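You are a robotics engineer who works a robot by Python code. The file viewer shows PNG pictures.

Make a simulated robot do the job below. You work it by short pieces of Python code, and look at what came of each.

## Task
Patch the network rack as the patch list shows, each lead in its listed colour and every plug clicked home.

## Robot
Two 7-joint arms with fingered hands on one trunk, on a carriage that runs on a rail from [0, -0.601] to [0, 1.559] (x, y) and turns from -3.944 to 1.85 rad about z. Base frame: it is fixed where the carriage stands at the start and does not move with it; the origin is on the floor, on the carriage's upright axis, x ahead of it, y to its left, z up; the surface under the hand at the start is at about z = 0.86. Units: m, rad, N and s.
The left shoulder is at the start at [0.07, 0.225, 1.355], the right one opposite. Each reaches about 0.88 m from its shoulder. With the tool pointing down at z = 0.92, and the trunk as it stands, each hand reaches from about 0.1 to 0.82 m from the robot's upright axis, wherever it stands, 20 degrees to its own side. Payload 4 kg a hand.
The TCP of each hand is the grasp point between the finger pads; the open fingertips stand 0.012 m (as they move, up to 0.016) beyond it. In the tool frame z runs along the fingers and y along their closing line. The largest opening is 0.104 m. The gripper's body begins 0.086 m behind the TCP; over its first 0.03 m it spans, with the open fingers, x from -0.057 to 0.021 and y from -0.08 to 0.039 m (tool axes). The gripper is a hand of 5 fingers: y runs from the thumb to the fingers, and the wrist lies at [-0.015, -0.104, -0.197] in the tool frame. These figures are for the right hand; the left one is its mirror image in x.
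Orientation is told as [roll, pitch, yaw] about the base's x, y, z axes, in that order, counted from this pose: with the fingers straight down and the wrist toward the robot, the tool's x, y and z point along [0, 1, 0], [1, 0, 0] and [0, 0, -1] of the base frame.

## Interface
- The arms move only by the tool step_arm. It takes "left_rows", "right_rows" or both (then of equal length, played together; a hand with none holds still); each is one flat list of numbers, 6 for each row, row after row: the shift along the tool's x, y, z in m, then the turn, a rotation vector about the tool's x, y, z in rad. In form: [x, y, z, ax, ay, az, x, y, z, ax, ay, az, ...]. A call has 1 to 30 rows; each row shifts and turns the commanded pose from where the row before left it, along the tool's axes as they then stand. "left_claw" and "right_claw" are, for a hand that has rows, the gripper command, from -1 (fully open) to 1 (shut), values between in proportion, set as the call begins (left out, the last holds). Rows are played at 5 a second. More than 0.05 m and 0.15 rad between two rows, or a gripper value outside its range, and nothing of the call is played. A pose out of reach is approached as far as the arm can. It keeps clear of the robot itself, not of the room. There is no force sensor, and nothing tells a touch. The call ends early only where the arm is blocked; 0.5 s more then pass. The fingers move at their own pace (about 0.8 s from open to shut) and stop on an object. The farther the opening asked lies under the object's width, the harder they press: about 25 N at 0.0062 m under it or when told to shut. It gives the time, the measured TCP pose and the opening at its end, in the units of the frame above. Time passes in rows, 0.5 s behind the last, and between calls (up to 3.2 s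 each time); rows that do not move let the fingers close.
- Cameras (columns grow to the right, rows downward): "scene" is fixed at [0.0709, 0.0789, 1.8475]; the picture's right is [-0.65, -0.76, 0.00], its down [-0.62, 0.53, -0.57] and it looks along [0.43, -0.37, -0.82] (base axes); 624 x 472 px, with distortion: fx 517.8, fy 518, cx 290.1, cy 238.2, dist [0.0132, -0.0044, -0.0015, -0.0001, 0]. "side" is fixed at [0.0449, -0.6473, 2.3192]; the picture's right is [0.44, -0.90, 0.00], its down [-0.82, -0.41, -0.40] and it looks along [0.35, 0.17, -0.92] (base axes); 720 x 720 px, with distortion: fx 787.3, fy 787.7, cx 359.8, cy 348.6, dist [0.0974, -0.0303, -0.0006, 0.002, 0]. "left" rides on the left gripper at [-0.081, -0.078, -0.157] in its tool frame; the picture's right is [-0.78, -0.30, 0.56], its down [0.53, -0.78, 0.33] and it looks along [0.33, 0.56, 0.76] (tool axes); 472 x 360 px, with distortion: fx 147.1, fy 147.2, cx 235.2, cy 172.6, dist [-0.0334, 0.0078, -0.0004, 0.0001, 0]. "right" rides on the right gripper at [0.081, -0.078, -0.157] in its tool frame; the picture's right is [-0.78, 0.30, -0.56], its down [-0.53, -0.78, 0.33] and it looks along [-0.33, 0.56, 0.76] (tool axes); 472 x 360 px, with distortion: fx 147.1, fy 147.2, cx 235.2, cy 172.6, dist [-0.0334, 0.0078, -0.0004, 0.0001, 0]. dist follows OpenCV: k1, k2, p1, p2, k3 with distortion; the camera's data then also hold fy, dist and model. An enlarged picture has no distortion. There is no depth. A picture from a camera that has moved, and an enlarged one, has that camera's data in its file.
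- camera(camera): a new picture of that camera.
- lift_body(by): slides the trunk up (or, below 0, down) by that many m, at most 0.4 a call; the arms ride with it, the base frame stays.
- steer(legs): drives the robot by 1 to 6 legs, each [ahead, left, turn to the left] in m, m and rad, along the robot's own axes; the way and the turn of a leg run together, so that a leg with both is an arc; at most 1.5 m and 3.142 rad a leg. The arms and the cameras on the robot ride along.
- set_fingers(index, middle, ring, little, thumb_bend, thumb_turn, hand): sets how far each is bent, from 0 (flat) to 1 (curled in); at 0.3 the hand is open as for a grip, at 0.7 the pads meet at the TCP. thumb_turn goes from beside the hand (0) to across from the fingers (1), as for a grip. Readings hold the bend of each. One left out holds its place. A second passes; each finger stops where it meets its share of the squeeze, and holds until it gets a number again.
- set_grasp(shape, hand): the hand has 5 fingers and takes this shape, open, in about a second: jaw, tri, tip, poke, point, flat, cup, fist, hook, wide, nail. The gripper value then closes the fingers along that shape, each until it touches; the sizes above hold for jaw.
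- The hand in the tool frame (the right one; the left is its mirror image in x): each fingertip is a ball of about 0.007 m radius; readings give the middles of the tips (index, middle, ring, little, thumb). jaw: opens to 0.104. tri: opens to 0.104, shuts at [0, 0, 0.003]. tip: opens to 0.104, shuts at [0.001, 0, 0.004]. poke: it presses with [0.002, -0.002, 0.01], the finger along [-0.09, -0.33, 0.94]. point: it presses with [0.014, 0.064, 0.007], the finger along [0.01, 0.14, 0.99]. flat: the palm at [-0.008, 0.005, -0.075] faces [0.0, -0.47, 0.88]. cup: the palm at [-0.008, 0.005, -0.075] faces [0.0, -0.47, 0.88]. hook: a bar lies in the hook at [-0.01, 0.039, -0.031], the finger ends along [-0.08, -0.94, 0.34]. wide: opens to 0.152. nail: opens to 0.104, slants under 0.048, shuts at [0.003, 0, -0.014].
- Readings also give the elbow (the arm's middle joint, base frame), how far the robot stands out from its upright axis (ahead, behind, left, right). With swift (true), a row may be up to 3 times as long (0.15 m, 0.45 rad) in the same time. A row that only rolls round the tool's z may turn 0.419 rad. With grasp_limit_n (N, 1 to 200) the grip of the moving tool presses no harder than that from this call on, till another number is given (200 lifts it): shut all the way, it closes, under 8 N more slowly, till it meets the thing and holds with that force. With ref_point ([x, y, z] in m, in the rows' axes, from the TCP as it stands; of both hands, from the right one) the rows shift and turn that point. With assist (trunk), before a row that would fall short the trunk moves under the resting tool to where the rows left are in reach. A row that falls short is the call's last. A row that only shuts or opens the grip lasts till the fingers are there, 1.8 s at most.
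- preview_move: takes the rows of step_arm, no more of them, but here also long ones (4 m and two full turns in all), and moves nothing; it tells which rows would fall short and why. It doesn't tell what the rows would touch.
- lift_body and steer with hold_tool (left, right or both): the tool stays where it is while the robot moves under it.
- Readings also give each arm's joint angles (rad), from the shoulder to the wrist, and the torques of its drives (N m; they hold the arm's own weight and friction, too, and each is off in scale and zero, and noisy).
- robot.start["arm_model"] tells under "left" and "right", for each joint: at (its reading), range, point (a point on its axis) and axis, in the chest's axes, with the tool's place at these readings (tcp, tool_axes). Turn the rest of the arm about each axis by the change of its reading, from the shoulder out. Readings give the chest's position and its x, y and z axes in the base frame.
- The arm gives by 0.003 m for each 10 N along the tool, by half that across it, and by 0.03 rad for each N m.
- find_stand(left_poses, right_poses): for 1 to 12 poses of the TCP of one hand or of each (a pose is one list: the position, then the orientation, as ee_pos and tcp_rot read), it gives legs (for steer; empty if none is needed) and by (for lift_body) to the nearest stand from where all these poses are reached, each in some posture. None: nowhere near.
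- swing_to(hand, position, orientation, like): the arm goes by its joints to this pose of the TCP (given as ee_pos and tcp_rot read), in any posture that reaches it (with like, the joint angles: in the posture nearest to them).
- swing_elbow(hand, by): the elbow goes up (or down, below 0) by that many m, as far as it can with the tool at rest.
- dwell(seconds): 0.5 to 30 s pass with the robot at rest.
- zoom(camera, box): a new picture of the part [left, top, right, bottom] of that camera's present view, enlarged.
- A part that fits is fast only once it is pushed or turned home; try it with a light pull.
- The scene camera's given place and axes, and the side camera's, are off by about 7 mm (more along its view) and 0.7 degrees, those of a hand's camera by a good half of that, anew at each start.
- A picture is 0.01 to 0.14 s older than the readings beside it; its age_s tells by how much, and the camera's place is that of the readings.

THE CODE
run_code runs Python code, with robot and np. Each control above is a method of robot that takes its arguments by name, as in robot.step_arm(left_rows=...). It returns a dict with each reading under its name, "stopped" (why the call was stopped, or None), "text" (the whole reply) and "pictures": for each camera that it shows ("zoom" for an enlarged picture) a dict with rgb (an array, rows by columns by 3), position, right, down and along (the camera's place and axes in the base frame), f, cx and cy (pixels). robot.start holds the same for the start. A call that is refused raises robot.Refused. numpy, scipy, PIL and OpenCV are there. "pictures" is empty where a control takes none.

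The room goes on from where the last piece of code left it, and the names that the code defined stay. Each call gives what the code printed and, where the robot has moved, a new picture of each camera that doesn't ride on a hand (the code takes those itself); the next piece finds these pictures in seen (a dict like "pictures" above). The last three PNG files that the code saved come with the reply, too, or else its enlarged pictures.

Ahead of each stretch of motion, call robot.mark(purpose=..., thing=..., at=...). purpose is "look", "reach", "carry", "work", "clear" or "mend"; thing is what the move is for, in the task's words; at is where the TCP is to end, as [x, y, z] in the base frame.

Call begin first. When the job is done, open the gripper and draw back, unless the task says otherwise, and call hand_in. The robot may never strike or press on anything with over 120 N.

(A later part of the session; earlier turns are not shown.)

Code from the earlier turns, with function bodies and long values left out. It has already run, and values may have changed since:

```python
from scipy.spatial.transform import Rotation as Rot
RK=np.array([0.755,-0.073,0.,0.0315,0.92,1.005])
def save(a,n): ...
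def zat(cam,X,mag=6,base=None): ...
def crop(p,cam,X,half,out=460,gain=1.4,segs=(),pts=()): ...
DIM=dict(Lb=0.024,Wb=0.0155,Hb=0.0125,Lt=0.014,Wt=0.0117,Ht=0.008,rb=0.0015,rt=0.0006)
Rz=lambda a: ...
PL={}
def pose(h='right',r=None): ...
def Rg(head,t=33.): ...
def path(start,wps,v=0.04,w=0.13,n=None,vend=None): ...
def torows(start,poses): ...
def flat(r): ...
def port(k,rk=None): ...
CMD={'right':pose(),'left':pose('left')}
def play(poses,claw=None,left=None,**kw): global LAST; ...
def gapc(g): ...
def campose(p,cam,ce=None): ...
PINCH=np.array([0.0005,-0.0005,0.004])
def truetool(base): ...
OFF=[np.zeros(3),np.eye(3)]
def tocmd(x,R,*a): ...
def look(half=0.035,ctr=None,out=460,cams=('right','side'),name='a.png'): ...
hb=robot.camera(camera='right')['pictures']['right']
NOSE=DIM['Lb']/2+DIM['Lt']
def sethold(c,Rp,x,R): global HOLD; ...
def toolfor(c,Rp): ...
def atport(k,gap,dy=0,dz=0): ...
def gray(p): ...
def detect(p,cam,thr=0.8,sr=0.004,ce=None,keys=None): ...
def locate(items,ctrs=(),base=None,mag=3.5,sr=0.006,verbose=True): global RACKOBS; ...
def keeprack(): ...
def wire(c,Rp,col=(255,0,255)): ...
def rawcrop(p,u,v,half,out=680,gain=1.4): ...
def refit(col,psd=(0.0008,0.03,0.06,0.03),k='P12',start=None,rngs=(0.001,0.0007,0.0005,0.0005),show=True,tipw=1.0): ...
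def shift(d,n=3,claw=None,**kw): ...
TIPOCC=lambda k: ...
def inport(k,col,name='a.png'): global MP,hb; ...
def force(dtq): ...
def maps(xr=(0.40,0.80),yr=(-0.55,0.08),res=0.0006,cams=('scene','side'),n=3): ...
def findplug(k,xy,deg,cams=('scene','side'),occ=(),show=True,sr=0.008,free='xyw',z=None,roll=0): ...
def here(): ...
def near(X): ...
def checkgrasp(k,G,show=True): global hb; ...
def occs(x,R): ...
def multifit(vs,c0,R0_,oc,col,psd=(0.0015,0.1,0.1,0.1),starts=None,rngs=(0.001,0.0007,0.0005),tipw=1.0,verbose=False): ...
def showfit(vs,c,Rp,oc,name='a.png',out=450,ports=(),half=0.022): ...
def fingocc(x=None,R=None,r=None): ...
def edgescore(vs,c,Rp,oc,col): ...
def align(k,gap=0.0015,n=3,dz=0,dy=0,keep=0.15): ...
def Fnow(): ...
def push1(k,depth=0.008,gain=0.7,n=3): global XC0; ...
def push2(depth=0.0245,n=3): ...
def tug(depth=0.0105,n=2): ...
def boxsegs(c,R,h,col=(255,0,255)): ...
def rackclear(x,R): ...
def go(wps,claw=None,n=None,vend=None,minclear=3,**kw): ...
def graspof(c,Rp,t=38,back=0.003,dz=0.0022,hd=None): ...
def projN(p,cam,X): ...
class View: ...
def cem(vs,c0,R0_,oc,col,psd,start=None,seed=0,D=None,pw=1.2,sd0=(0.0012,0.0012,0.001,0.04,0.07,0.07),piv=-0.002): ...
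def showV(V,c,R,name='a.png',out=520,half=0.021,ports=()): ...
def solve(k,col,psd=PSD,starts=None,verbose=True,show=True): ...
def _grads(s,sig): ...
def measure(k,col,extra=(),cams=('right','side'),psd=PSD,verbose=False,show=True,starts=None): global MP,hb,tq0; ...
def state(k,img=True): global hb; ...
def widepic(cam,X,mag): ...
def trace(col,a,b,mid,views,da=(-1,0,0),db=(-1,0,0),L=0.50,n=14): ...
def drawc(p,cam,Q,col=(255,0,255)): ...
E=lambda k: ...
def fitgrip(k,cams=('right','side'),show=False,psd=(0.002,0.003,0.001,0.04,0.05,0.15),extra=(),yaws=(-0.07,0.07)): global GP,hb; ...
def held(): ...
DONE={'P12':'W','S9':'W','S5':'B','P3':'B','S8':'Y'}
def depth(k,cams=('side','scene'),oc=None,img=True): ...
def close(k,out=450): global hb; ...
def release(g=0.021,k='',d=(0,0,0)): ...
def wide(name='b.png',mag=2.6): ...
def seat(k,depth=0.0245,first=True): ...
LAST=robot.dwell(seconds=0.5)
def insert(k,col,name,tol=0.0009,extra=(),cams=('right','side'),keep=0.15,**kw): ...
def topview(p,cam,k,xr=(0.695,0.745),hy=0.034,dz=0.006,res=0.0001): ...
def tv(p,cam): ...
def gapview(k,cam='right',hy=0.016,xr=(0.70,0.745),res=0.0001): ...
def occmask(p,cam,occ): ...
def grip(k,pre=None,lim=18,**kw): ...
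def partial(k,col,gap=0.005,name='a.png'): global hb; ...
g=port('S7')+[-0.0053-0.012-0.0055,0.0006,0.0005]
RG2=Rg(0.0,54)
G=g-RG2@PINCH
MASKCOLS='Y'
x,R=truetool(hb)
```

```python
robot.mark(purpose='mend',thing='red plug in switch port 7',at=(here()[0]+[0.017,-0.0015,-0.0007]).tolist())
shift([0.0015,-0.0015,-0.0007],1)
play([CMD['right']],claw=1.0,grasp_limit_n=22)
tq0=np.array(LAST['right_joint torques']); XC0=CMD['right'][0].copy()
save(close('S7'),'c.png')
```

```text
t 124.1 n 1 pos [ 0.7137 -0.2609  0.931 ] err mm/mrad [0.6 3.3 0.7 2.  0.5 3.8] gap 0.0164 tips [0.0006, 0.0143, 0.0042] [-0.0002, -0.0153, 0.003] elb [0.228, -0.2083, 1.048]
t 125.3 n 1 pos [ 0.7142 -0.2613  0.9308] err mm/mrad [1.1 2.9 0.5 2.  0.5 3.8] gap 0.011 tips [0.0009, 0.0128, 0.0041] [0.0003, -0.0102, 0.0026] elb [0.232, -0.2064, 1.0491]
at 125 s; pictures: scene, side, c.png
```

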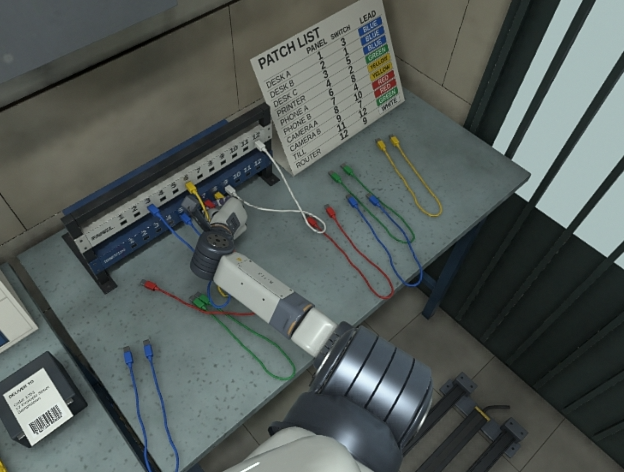

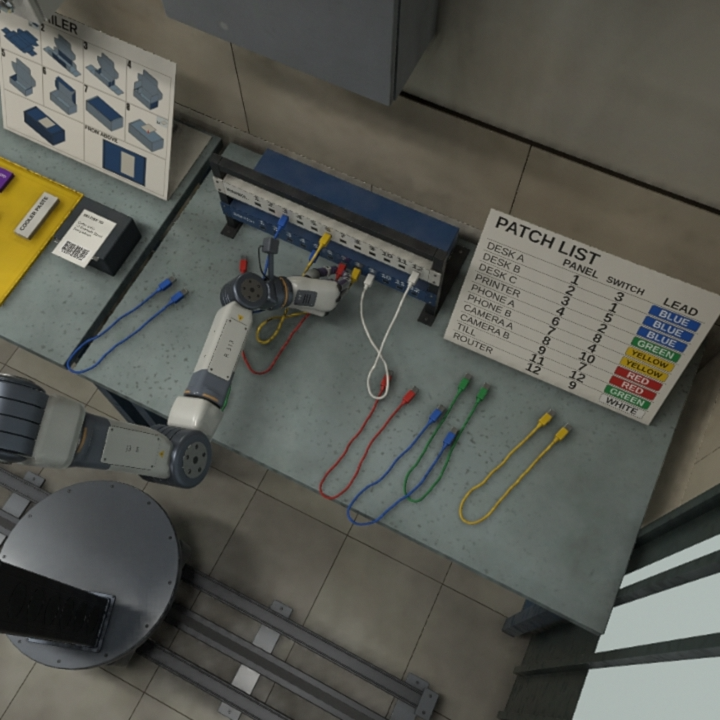

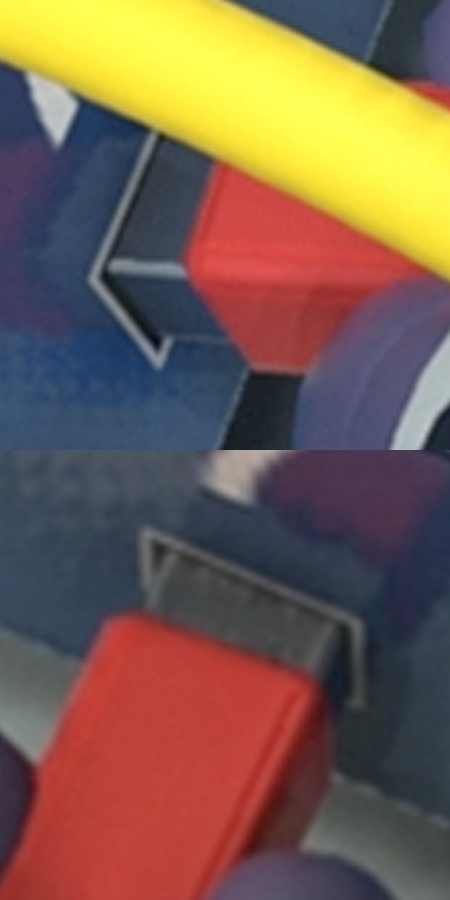

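```python
push2(0.014,3)
save(close('S7'),'c.png'); print(LAST['right_fingertips'])
```

```text
t 126.4 n 3 pos [ 0.7178 -0.2621  0.9338] err mm/mrad [-9.3  2.1  3.8  1.   7.5 -1.2] gap 0.011 tips [0.0016, 0.0123, 0.0032] [-0.0031, -0.0096, 0.0018] elb [0.2382, -0.2033, 1.0495]
F [27.4 -2.7 -5.5]
[[0.0016, 0.0123, 0.0032], [-0.0085, -0.0033, -0.0577], [-0.0254, -0.0052, -0.0648], [-0.0371, -0.0059, -0.0696], [-0.0031, -0.0096, 0.0018]]
at 126 s; pictures: scene, side, c.png
```

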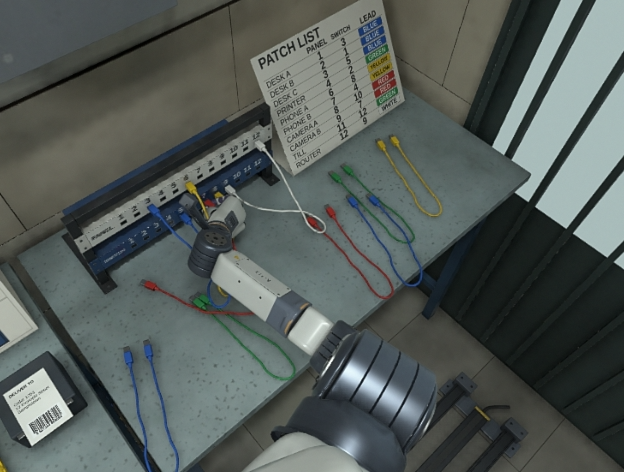

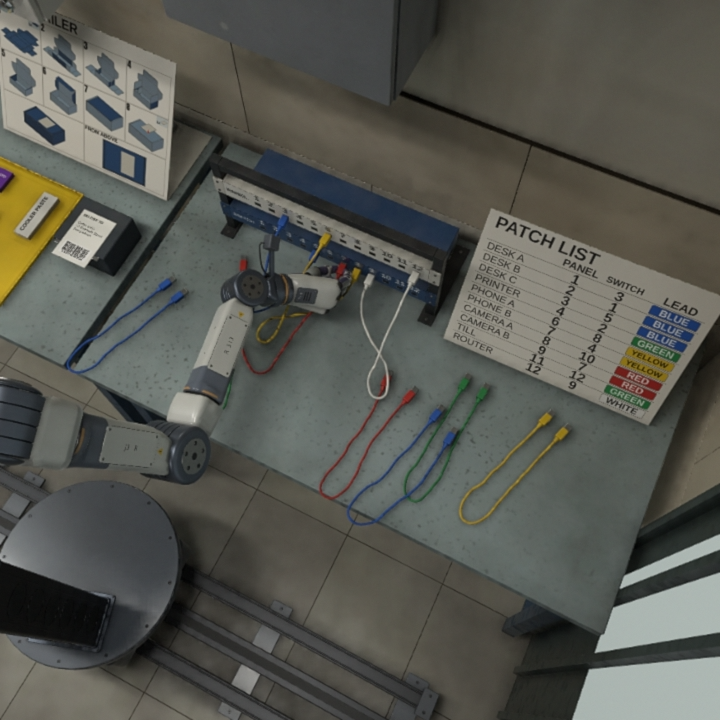

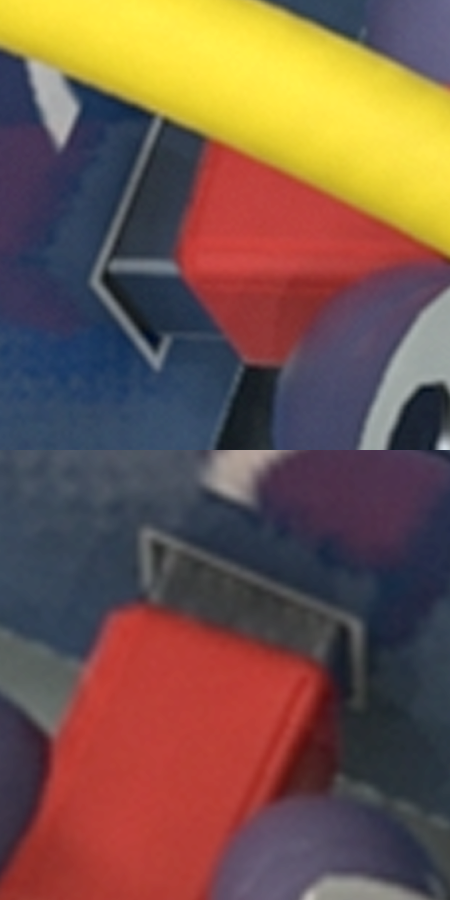

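```python
X=port('S7')+[-0.022,-0.012,0.003]
p=zat('right',X,4,hb); p['_pe']=hb['_pe']; ims=[]
for a,cam in[(p,'right'),(zat('side',X),'side'),(zat('scene',X),'scene')]:
    Rc,t=campose(a,cam); ims.append(crop(a,cam,X,0.04*a['f']/((X-t)@Rc[:,2]),640))
save(np.hstack(ims),'c.png')
print(LAST['text'])
```

```text
clock: 126.4
left_ee_pos: [0.4968, 0.3609, 1.2007]
left_tcp_rot: [0.0, -0.001, 0.302]
left_finger_gap: 0.1034
left_shape: jaw
left_bend: [0.3, 0.3, 0.3, 0.3, 0.3, 0.97]
left_fingertips: [[-0.0063, 0.0574, 0.0027], [0.011, 0.0599, 0.0038], [0.0277, 0.0596, -0.0004], [0.0423, 0.0569, -0.0192], [0.0, -0.0587, 0.002]]
left_joint angles: [1.426, 0.63, -1.269, 1.969, 0.923, -1.618, 1.225]
left_joint torques: [16.29, -0.02, 3.26, 0.96, -0.61, 0.19, 0.07]
left_elbow: [0.2164, 0.599, 1.3205]
right_ee_pos: [0.7178, -0.2621, 0.9338]
right_tcp_rot: [0.934, -0.001, -1.577]
right_finger_gap: 0.011
right_shape: tip
right_bend: [0.66, 1.0, 1.0, 1.0, 0.67, 1.0]
right_fingertips: [[0.0016, 0.0123, 0.0032], [-0.0085, -0.0033, -0.0577], [-0.0254, -0.0052, -0.0648], [-0.0371, -0.0059, -0.0696], [-0.0031, -0.0096, 0.0018]]
right_joint angles: [0.154, 0.412, 0.059, 1.391, -0.574, -1.03, 2.37]
right_joint torques: [16.75, 13.49, 5.12, 9.52, -1.44, 3.56, 0.12]
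right_elbow: [0.2382, -0.2033, 1.0495]
right joints allow a turn about the tool's z of: [3.491, -2.967]
trunk travel left (down, up): [-0.85, 0.09]
robot x, y, heading: [-0.0032, 0.1022, 0.297]
stands out: [0.627, 0.392, 1.64, 0.919]
chest position: [-0.0048, 0.1016, 1.3563]
chest axes: [[0.9555, 0.2948, 0.0034], [-0.2948, 0.9555, -0.0016], [-0.0037, 0.0005, 1.0]]
at 126 s; pictures: c.png
```

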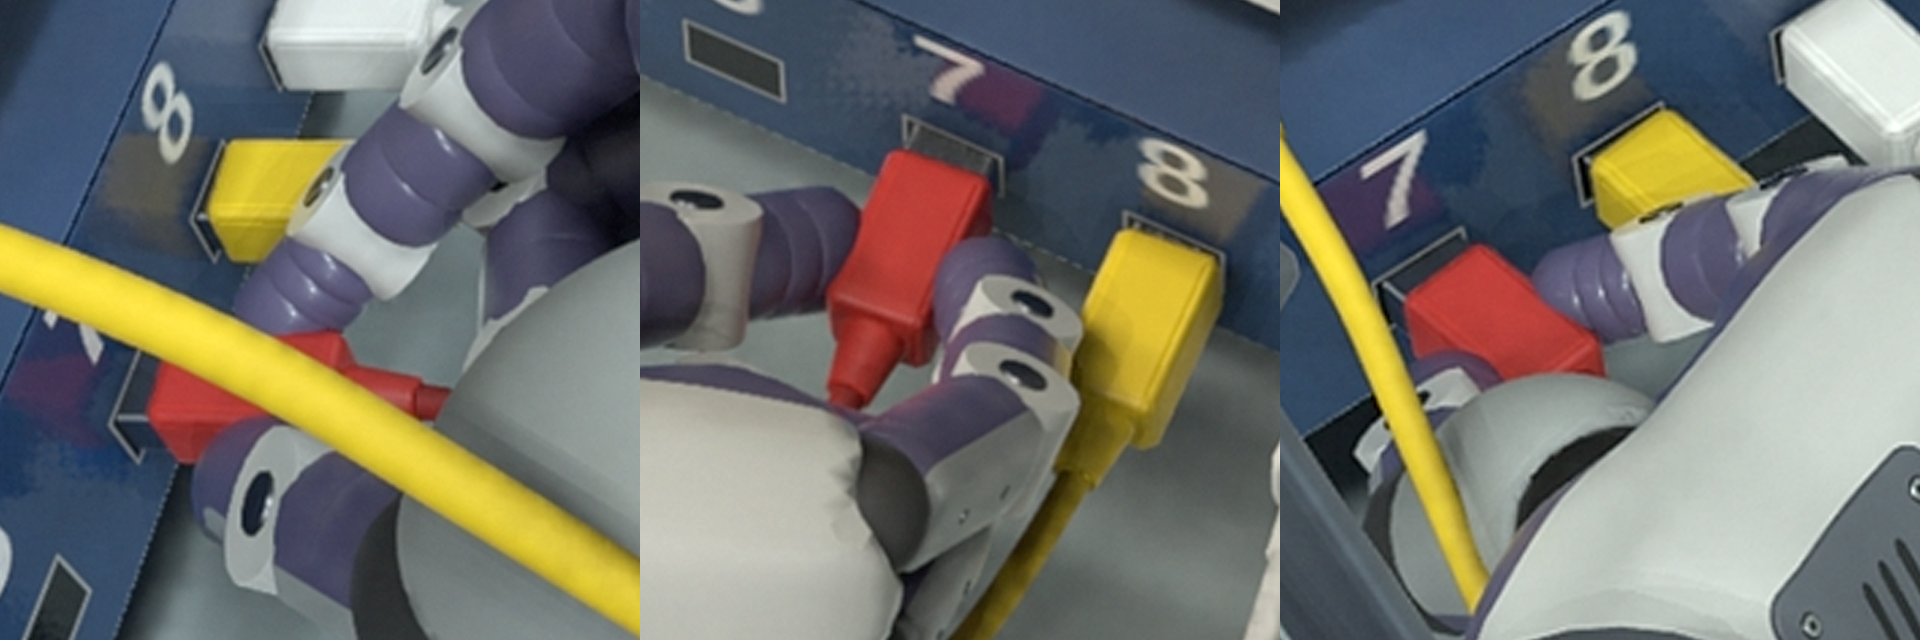

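```python
print(DIM)
x,R=truetool(hb); T=np.array(LAST['right_fingertips'])
print('true tcp',x,'index-port',np.round((x+R@T[0]-port('S7'))*1e3,1),'thumb-port',np.round((x+R@T[4]-port('S7'))*1e3,1))
k='S7'; X=port(k)+[-0.014,0,0]; p=zat('right',X,6,hb); p['_pe']=hb['_pe']; vs=[(p,'right'),(zat('side',X),'side'),(zat('scene',X),'scene')]
oc=occs(x,R); oc['scene']=oc.get('scene',oc['side']); Rp=Rz(RK[2]); gap=0.004; c0=port(k)+[-0.012-gap,0,0]; D=dict(DIM,Lt=gap,Ln=0.001,cn=0.0001)
res=[]
for i,st in enumerate([None,(0,0,0,0,0,0.1),(0,0,0,0,0.08,0.1),(0,0,0,-0.08,0.08,0.1)]):
    sc,c,Rq,mu,V=cem(vs,c0,Rp,oc,'R',(0.001,0.0006,0.0006,0.08,0.1,0.12),st,i,D=D,piv=0.016+gap); res.append((sc,c,Rq,mu,V))
    print('score %.2f'%sc,'port-front mm',np.round((port(k)-c-Rq[:,0]*0.012)*1e3,1),'rpy',np.degrees(Rot.from_matrix(Rq).as_euler('xyz')).round(1),'centre-port',np.round((c-port(k))*1e3,1))
sc,c,Rq,mu,V=max(res,key=lambda o:o[0]); showV(V,c,Rq,'a.png',out=560,half=0.024);
```

```text
{'Lb': 0.0238, 'Wb': 0.014, 'Hb': 0.012, 'Lt': 0.0131, 'Wt': 0.0118, 'Ht': 0.0082, 'rb': 0.0018, 'rt': 0.0006, 'Ln': 0.0017, 'cn': 0.0012}
true tcp [ 0.718  -0.2619  0.9326] index-port [-17.3 -12.9   3.4] thumb-port [-21.    9.    0.5]
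score 3.23 port-front mm [ 7.5  0.8 -1.2] rpy [-5.9 23.5 -4. ] centre-port [-18.5  -0.    6. ]
score 3.54 port-front mm [ 8.2  0.4 -2.4] rpy [-4.2 25.7 -1.9] centre-port [-19.   -0.1   7.6]
score 2.99 port-front mm [ 7.8  0.9 -2. ] rpy [ 4.2 28.6  8.6] centre-port [-18.3  -2.5   7.7]
score 3.46 port-front mm [ 8.   0.5 -2.1] rpy [-7.5 29.3 -2.4] centre-port [-18.5  -0.1   8. ]
at 126 s; pictures: a.png
```

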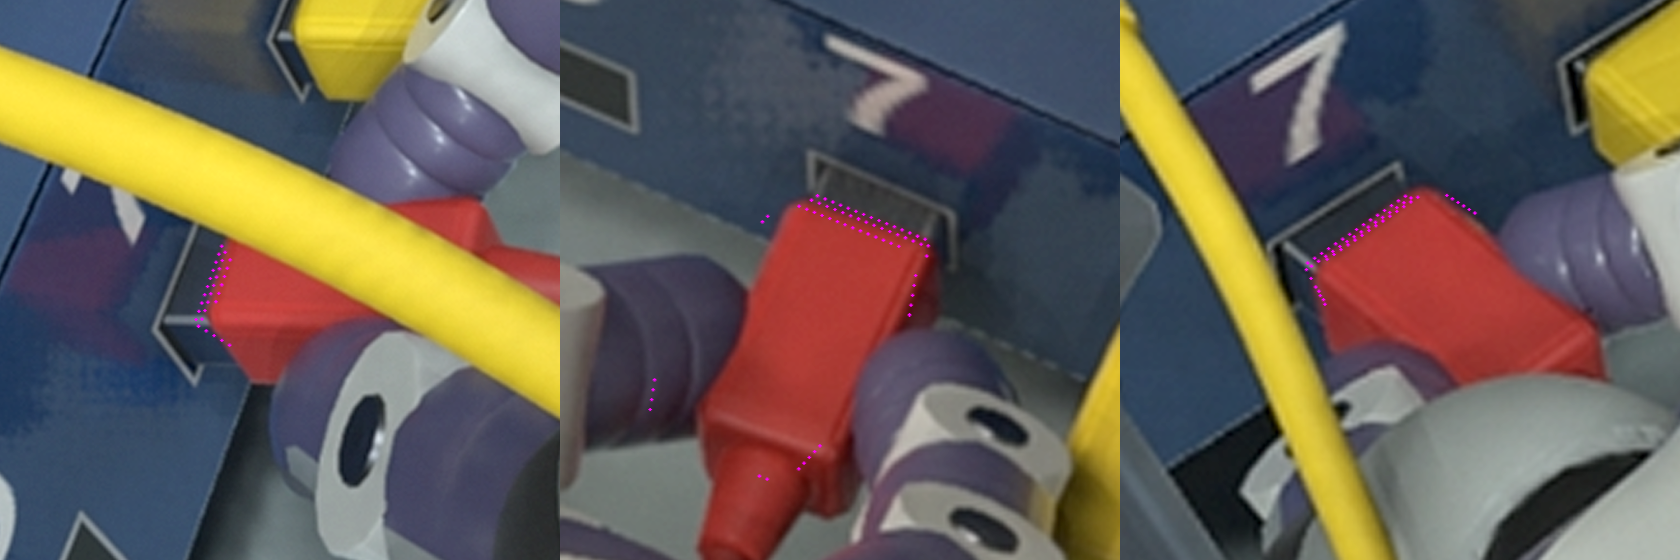

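```python
def tipsw(k):
    global hb
    hb=robot.camera(camera='right')['pictures']['right']; locate([],near(port(k)-[0,-0.02,0]),hb,verbose=False)
    x,R=truetool(hb); T=np.array(LAST['right_fingertips']); a,b=x+R@T[0]-port(k),x+R@T[4]-port(k)
    print('index-port',np.round(a*1e3,1),'thumb-port',np.round(b*1e3,1),'mid',np.round((a+b)*500,1),'F',Fnow())
def three(k,half=0.024,out=520,name='c.png'):
    X=port(k)+[-0.012,0,0]; p=zat('right',X,6,hb); p['_pe']=hb['_pe']; ims=[]
    for a,cam in[(p,'right'),(zat('side',X),'side'),(zat('scene',X),'scene')]:
        Rc,t=campose(a,cam); ims.append(crop(a,cam,X,half*a['f']/((X-t)@Rc[:,2]),out))
    im=np.hstack(ims)
    if name: save(im,name)
    return im
shift([0.0005,0.003,-0.0035],2)
tipsw('S7'); three('S7');
```

```text
t 127.1 n 2 pos [ 0.7206 -0.2612  0.9307] err mm/mrad [-7.  -0.   4.2  0.   1.5 -5.2] gap 0.011 tips [0.0009, 0.013, 0.0048] [-0.0028, -0.0092, 0.002] elb [0.2392, -0.2012, 1.0501]
index-port [-13.  -12.5   0.4] thumb-port [-17.2   9.7  -1. ] mid [-15.1  -1.4  -0.3] F [21.3  2.4 -8.4]
at 127 s; pictures: scene, side, c.png
```

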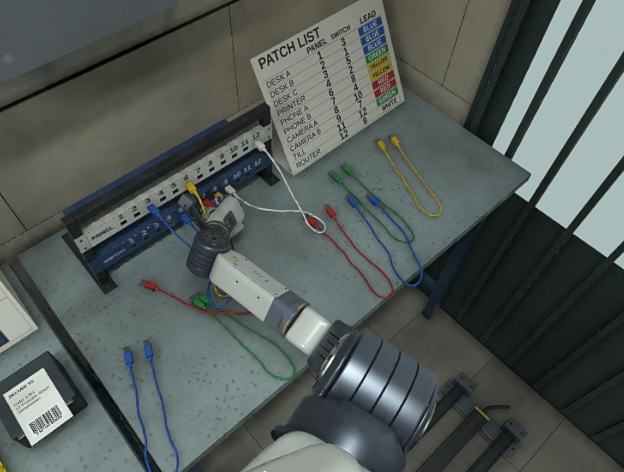

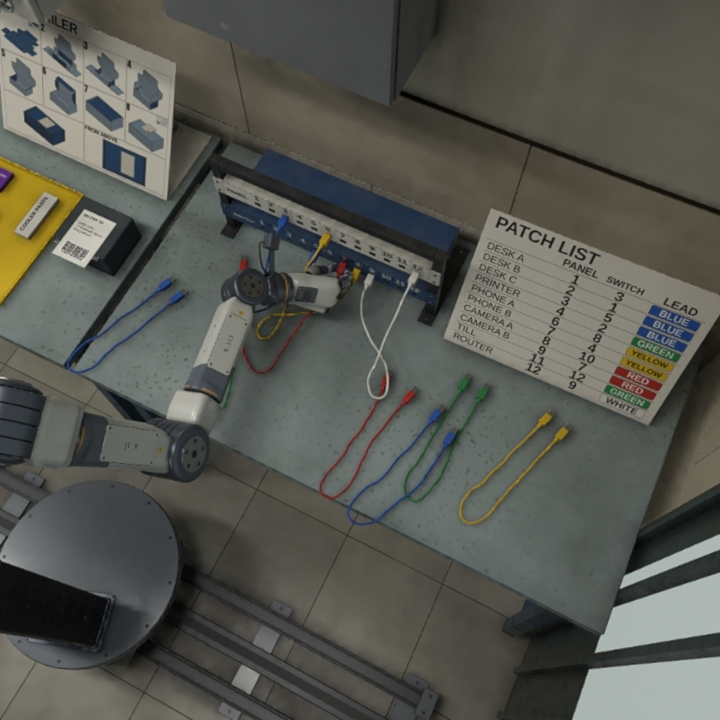

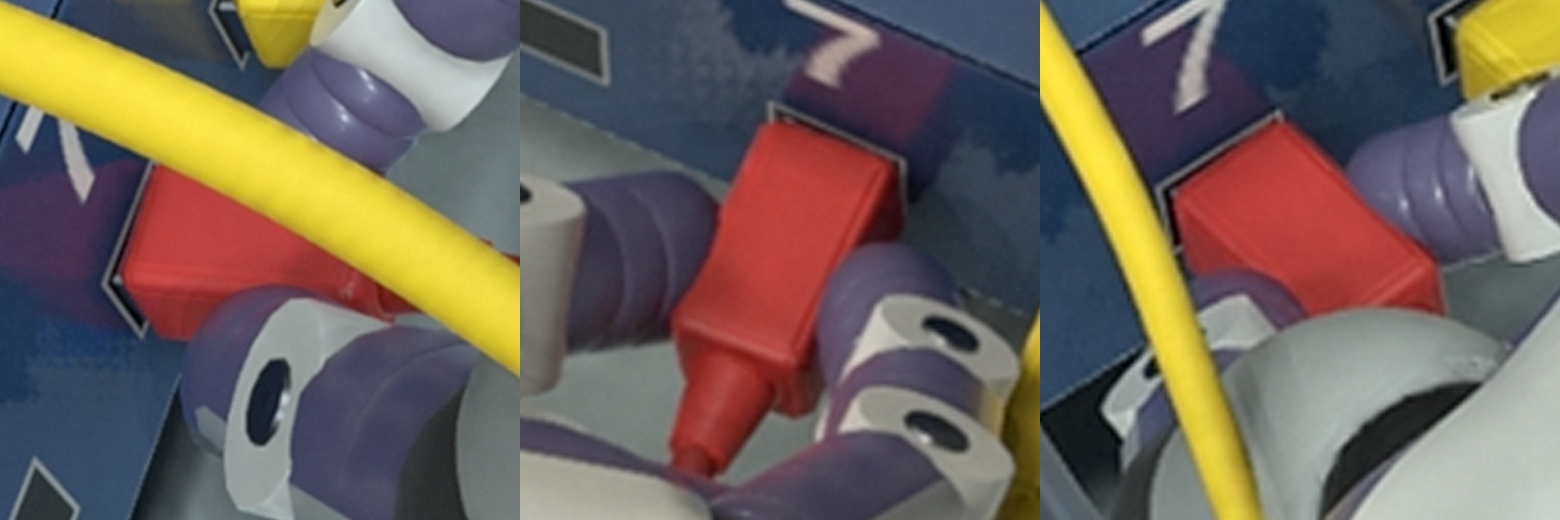

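```python
x,R=CMD['right']; shift(XC0+[0.0005,0.0012,0.0]-x,2)
tipsw('S7'); a=three('S7',name=None,out=400)
MASKCOLS=''
b=findplug('R1',PL['R1'][0][:2],24.5,cams=('scene','side'),show=False)
save(a,'c.png'); save(b,'p.png')
```

```text
t 127.9 n 2 pos [ 0.7183 -0.2592  0.9311] err mm/mrad [4.7 3.8 0.8 0.  0.5 2.8] gap 0.0108 tips [0.0009, 0.013, 0.0048] [-0.0004, -0.0098, 0.0019] elb [0.2352, -0.2042, 1.0481]
index-port [-15.7 -11.8   0.3] thumb-port [-18.7  11.    0.9] mid [-17.2  -0.4   0.6] F [-5.6  2.8 -2.1]
R1 score 0.90 [ 0.6703 -0.0577  0.8658] rpy [ 0.   0.  24.7] [83, 75] 0.07
(xr=(0.4, 0.8), yr=(-0.55, 0.08), res=0.0006, cams=('scene', 'side'), n=3)
at 128 s; pictures: scene, side, c.png, p.png
```

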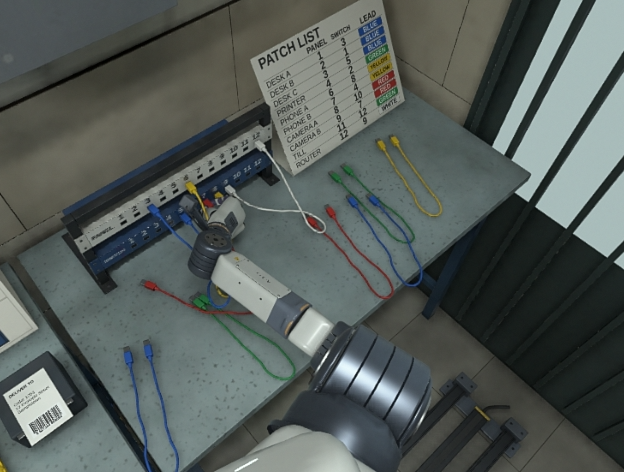

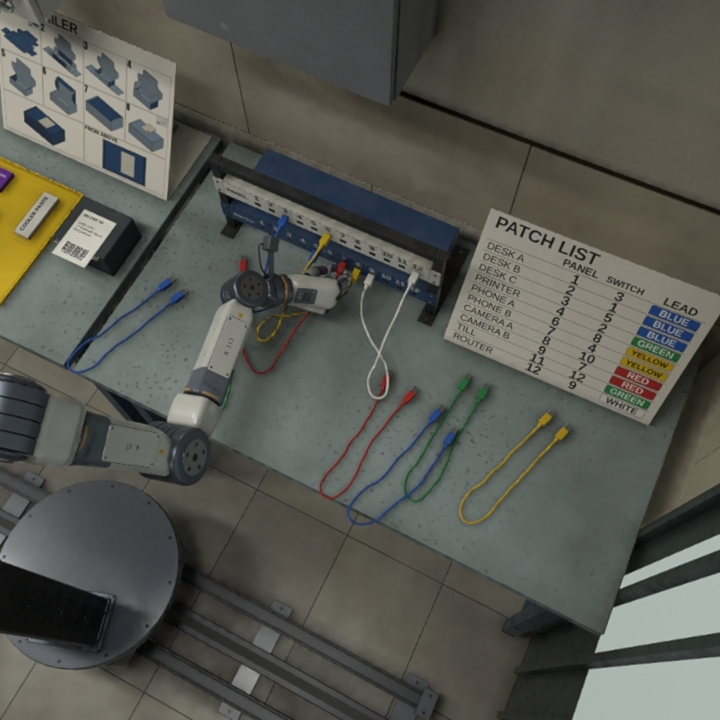

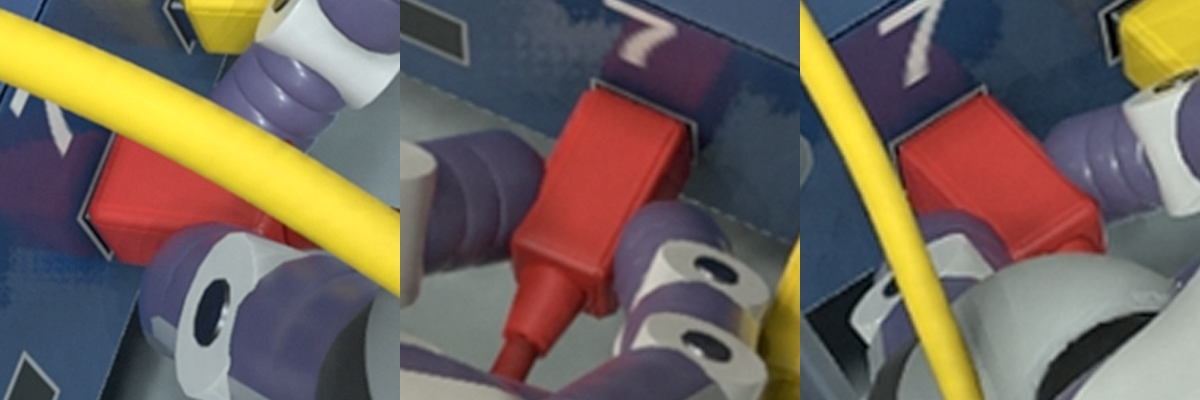

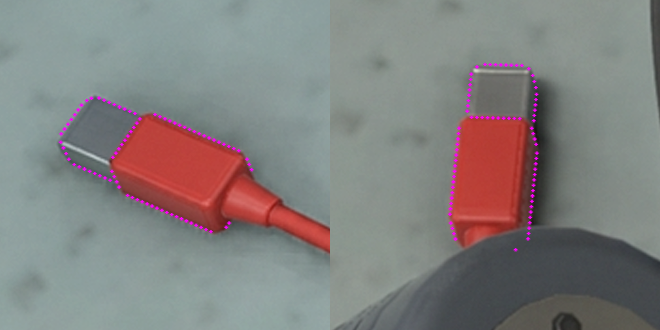

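```python
DONE['S7']='R'
G,RG=graspof(*PL['R1'],t=38,back=0.004,hd=np.radians(21))
release(0.016,'in switch port 7',(0.003,0.0,0.0))
OFF[0]=np.array([0.001,0.002,0]); OFF[1]=Rot.from_rotvec([0.001,-0.002,0.005]).as_matrix()
x,R=here(); print(x)
robot.mark(purpose='reach',thing='red lead, loose plug',at=G.tolist())
w=[(x+[-0.012,-0.001,0.016],R,0.012),(x+[-0.032,-0.022,0.045],Rg(0,50),0.025),(np.array([0.655,-0.28,1.03]),Rg(0,42)),(np.array([0.63,-0.20,1.045]),Rg(0.1,38)),(np.array([0.635,-0.07,1.02]),RG),(G+[-0.018,0.012,0.06],RG),(G-RG[:,2]*0.02,RG,0.015),(G+[0,0,0.001],RG,0.006)]
ps=path(CMD['right'],[tocmd(*q) for q in w]); print(len(ps),min(rackclear(a+OFF[0],OFF[1]@b) for a,b in ps))
print(robot.preview_move(right_rows=flat(torows(CMD['right'],ps[:30])))['text'])
save(np.zeros((8,8,3),np.uint8),'z.png')
```

```text
t 128.7 n 1 pos [ 0.7179 -0.2585  0.9313] err mm/mrad [1.3 4.5 1.  0.  0.5 4.8] gap 0.0168 tips [0.0011, 0.0145, 0.004] [0.0002, -0.0163, 0.0027] elb [0.2319, -0.2021, 1.0489]
[ 0.7176 -0.261   0.9303]
21 (16.2, 0)
every row is in reach
right fingertips at the last pose, as now bent (base frame): [[0.672, -0.074, 0.87], [0.627, -0.07, 0.905], [0.61, -0.074, 0.901], [0.598, -0.076, 0.899], [0.659, -0.045, 0.87]]
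at 129 s; pictures: scene, side, z.png
```

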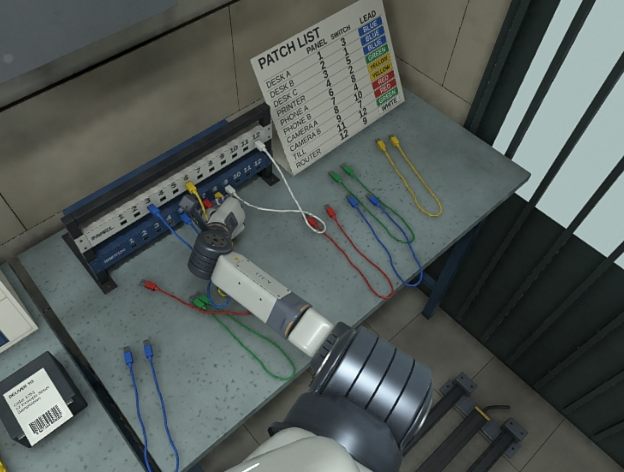

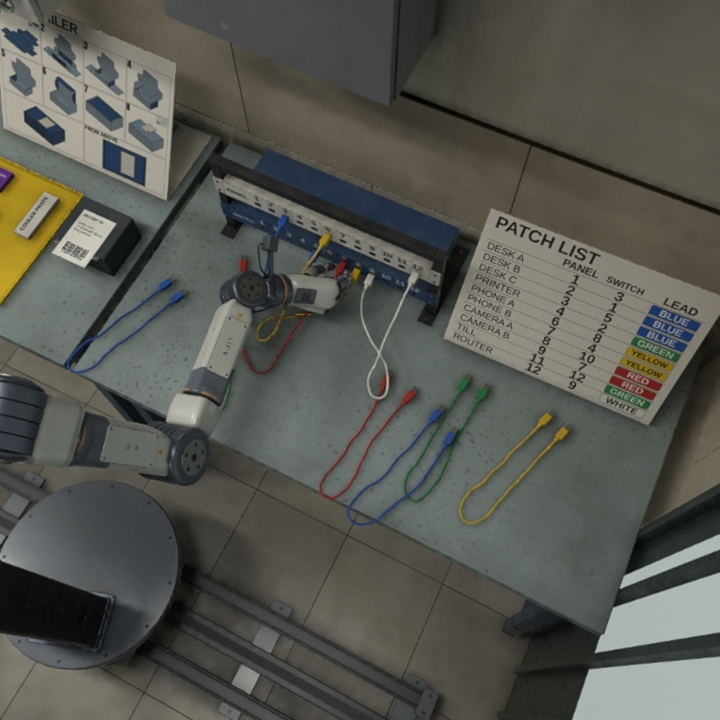

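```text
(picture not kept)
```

```python
ps=path(CMD['right'],[tocmd(*q) for q in w])
play(ps[:5]); play(ps[5:],claw=gapc(0.025))
checkgrasp('R1',G)
ims=[]
for k in ['S5','S7','S8','S9']:
    row=[]
    for cam in ['side','scene']:
        X=port(k)+[-0.004,0,0.003]; a=zat(cam,X); Rc,t=campose(a,cam); row.append(crop(a,cam,X,0.014*a['f']/((X-t)@Rc[:,2]),330))
    ims.append(np.vstack(row))
save(np.hstack(ims),'c.png')
```

```text
t 130.2 n 5 pos [ 0.6626 -0.2808  1.019 ] err mm/mrad [0.8 2.6 0.  2.9 0.7 5.4] gap 0.0168 tips [0.0002, 0.0156, 0.004] [0.0002, -0.0163, 0.0027] elb [0.2168, -0.2481, 1.0666]
t 133.8 n 16 pos [ 0.6623 -0.0602  0.873 ] err mm/mrad [-0.8  2.7  1.2  0.9 -1.8  3.3] gap 0.0249 tips [0.0, 0.0207, 0.0039] [-0.0001, -0.0203, 0.003] elb [0.2217, -0.1709, 1.0384]
locate n 44 / 44 pe [-1.6 -0.3 -0.3 -1.4  0.6  0.4] med px 0.41
true-cmd mm [0.1 2.  0.2] mrad [-0.  -1.9  2.4]
true-target mm [-0.9 -0.   1.2]
at 134 s; pictures: scene, side, a.png, c.png
```

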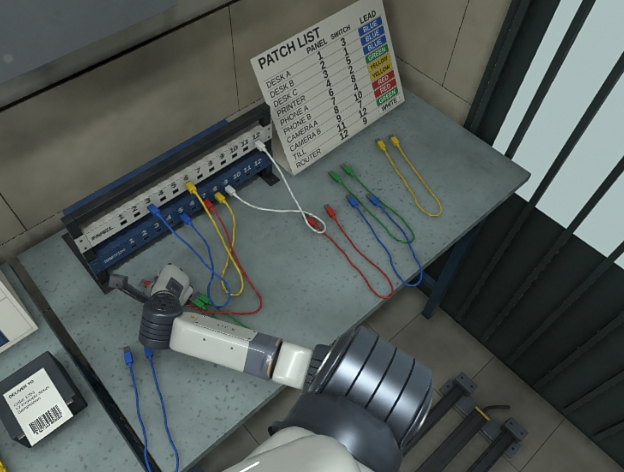

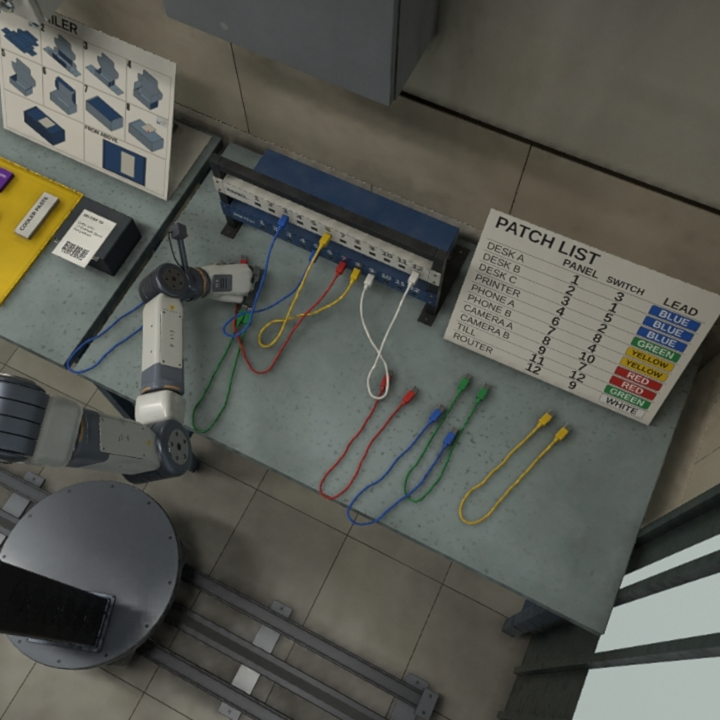

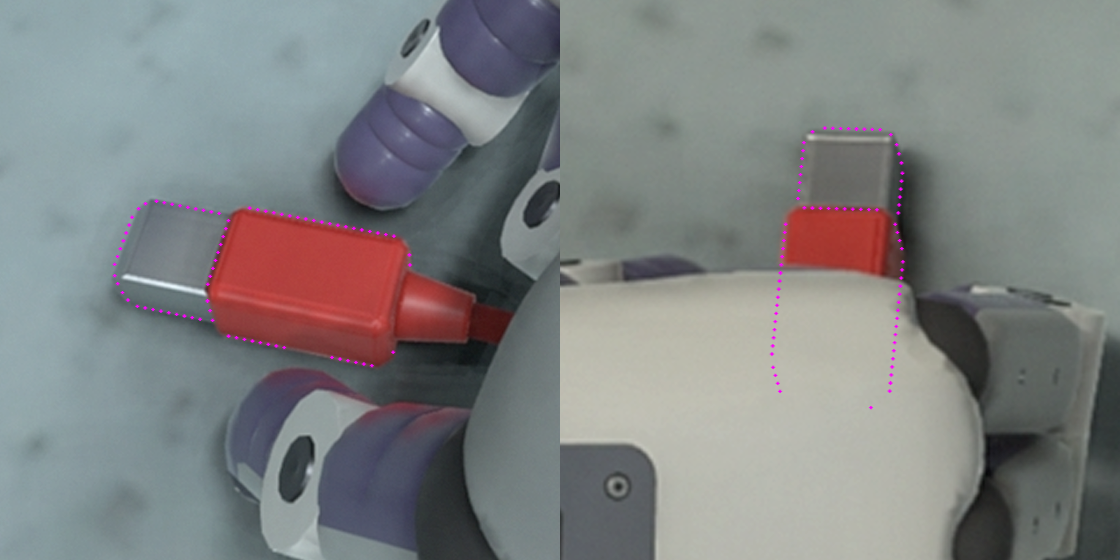

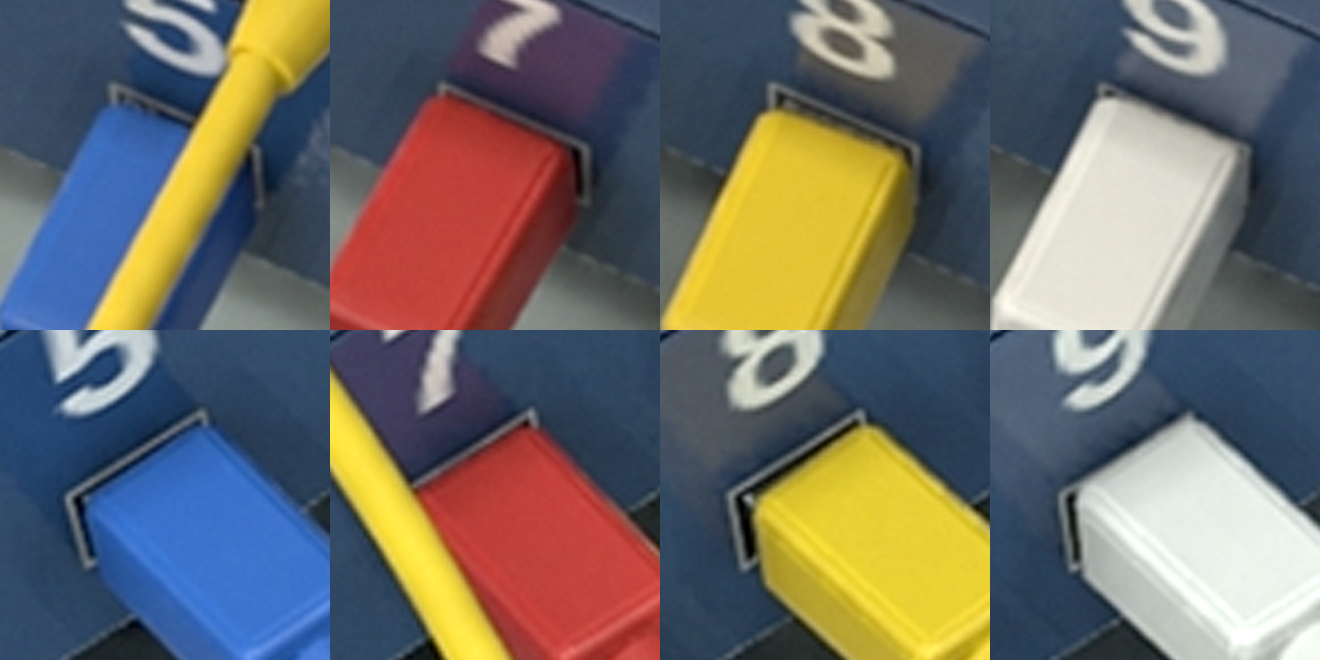

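```python
maps((0.38,0.76),(-0.52,0.06),res=0.0007)
```

```text
at 134 s; pictures: m_scene.png, m_side.png
```

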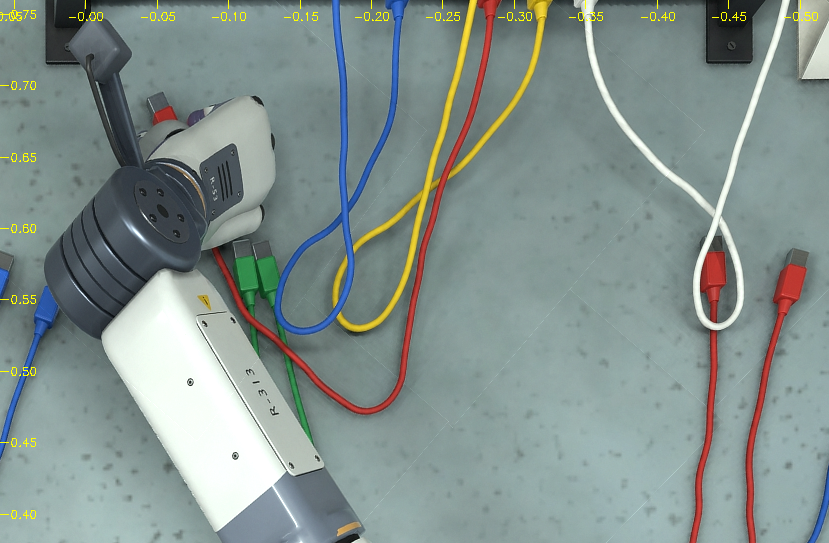

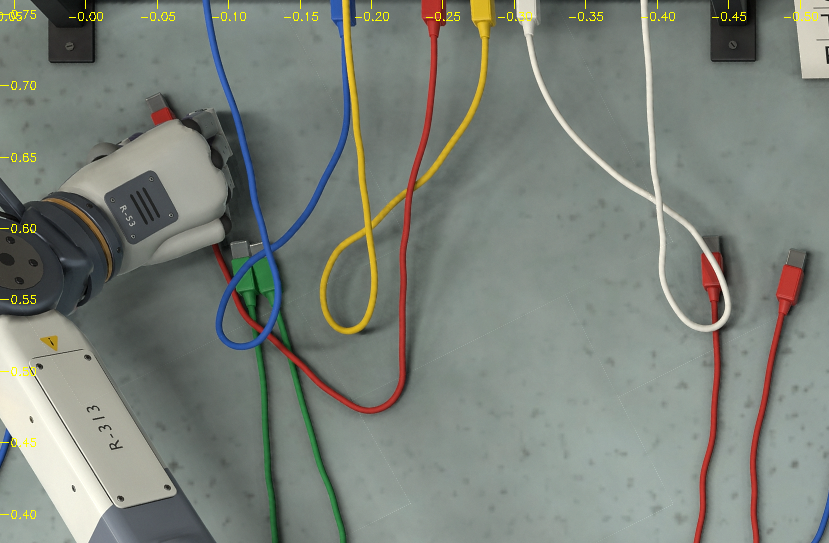

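```python
MASKCOLS=''
grip('R1',pre=(0.0008,0,-0.0006),lim=18,show=True)
assert held()
tg=atport('P9',0.007); x,R=here()
robot.mark(purpose='carry',thing='red lead, plug to panel port 9',at=tg[0].tolist())
w=[(x+[-0.003,0,0.015],R,0.015),(np.array([0.63,-0.045,0.935]),R),(np.array([0.575,-0.04,1.0]),Rg(0.28,38)),(np.array([0.565,-0.13,1.045]),Rg(0.12,38)),(np.array([0.595,-0.28,1.045]),tg[1]),(tg[0]+[-0.035,0.002,0.004],tg[1]),tg+(0.015,)]
go(w)
measure('P9','R')
```

```text
t 134.5 n 1 pos [ 0.6627 -0.0606  0.8726] err mm/mrad [-1.2  2.3  1.4  1.3 -2.7  2.3] gap 0.025 tips [0.0, 0.0207, 0.0039] [-0.0001, -0.0203, 0.003] elb [0.2251, -0.17, 1.036]
t 135.6 n 1 pos [ 0.6637 -0.0616  0.8714] err mm/mrad [-0.2  1.3  0.2  1.6 -3.7  1.3] gap 0.0115 tips [0.0012, 0.0104, 0.0045] [0.001, -0.0129, 0.0031] elb [0.2251, -0.17, 1.036]
locate n 44 / 44 pe [-0.9  0.5  1.1  0.4  1.8  1.2] med px 0.39
grip score 2.41 plug [ 0.6692 -0.0567  0.8664] rpy [-0.5  1.3 23.9] in tool [ 0.0024 -0.0025  0.0078] yaw vs hand 3.1
t 139.8 n 18 pos [ 0.6993 -0.3269  1.0183] err mm/mrad [-0.2  0.7  0.2 -1.   1.   5.9] gap 0.0102 tips [0.0012, 0.0104, 0.0045] [0.0013, -0.0135, 0.0022] elb [0.2611, -0.2503, 1.0819]
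locate n 51 / 51 pe [-1.8 -0.3 -0.7  0.3 -0.9 -0.8] med px 0.23
true-cmd mm [1.  1.  0.4] mrad [-0.2  1.6  4.8]
  score 2.775 nose [-5.7  -2.28  2.15] rpy [ 0.1 -4.6 -2.4] slip [ 0.6 -0.1 -0.3] [ 0.1 -4.9 -2.5]
  score 2.763 nose [-5.67 -2.34  2.25] rpy [-0.5 -5.2 -2.5] slip [ 0.6 -0.2 -0.4] [-0.6 -5.3 -2.6]
  score 2.758 nose [-5.68 -2.35  2.22] rpy [-0.6 -5.  -2.5] slip [ 0.6 -0.2 -0.4] [-0.7 -5.2 -2.7]
  score 2.748 nose [-5.67 -2.34  2.23] rpy [-0.5 -5.  -2.5] slip [ 0.6 -0.2 -0.4] [-0.6 -5.2 -2.6]
at 140 s; pictures: scene, side, g.png, a.png
```

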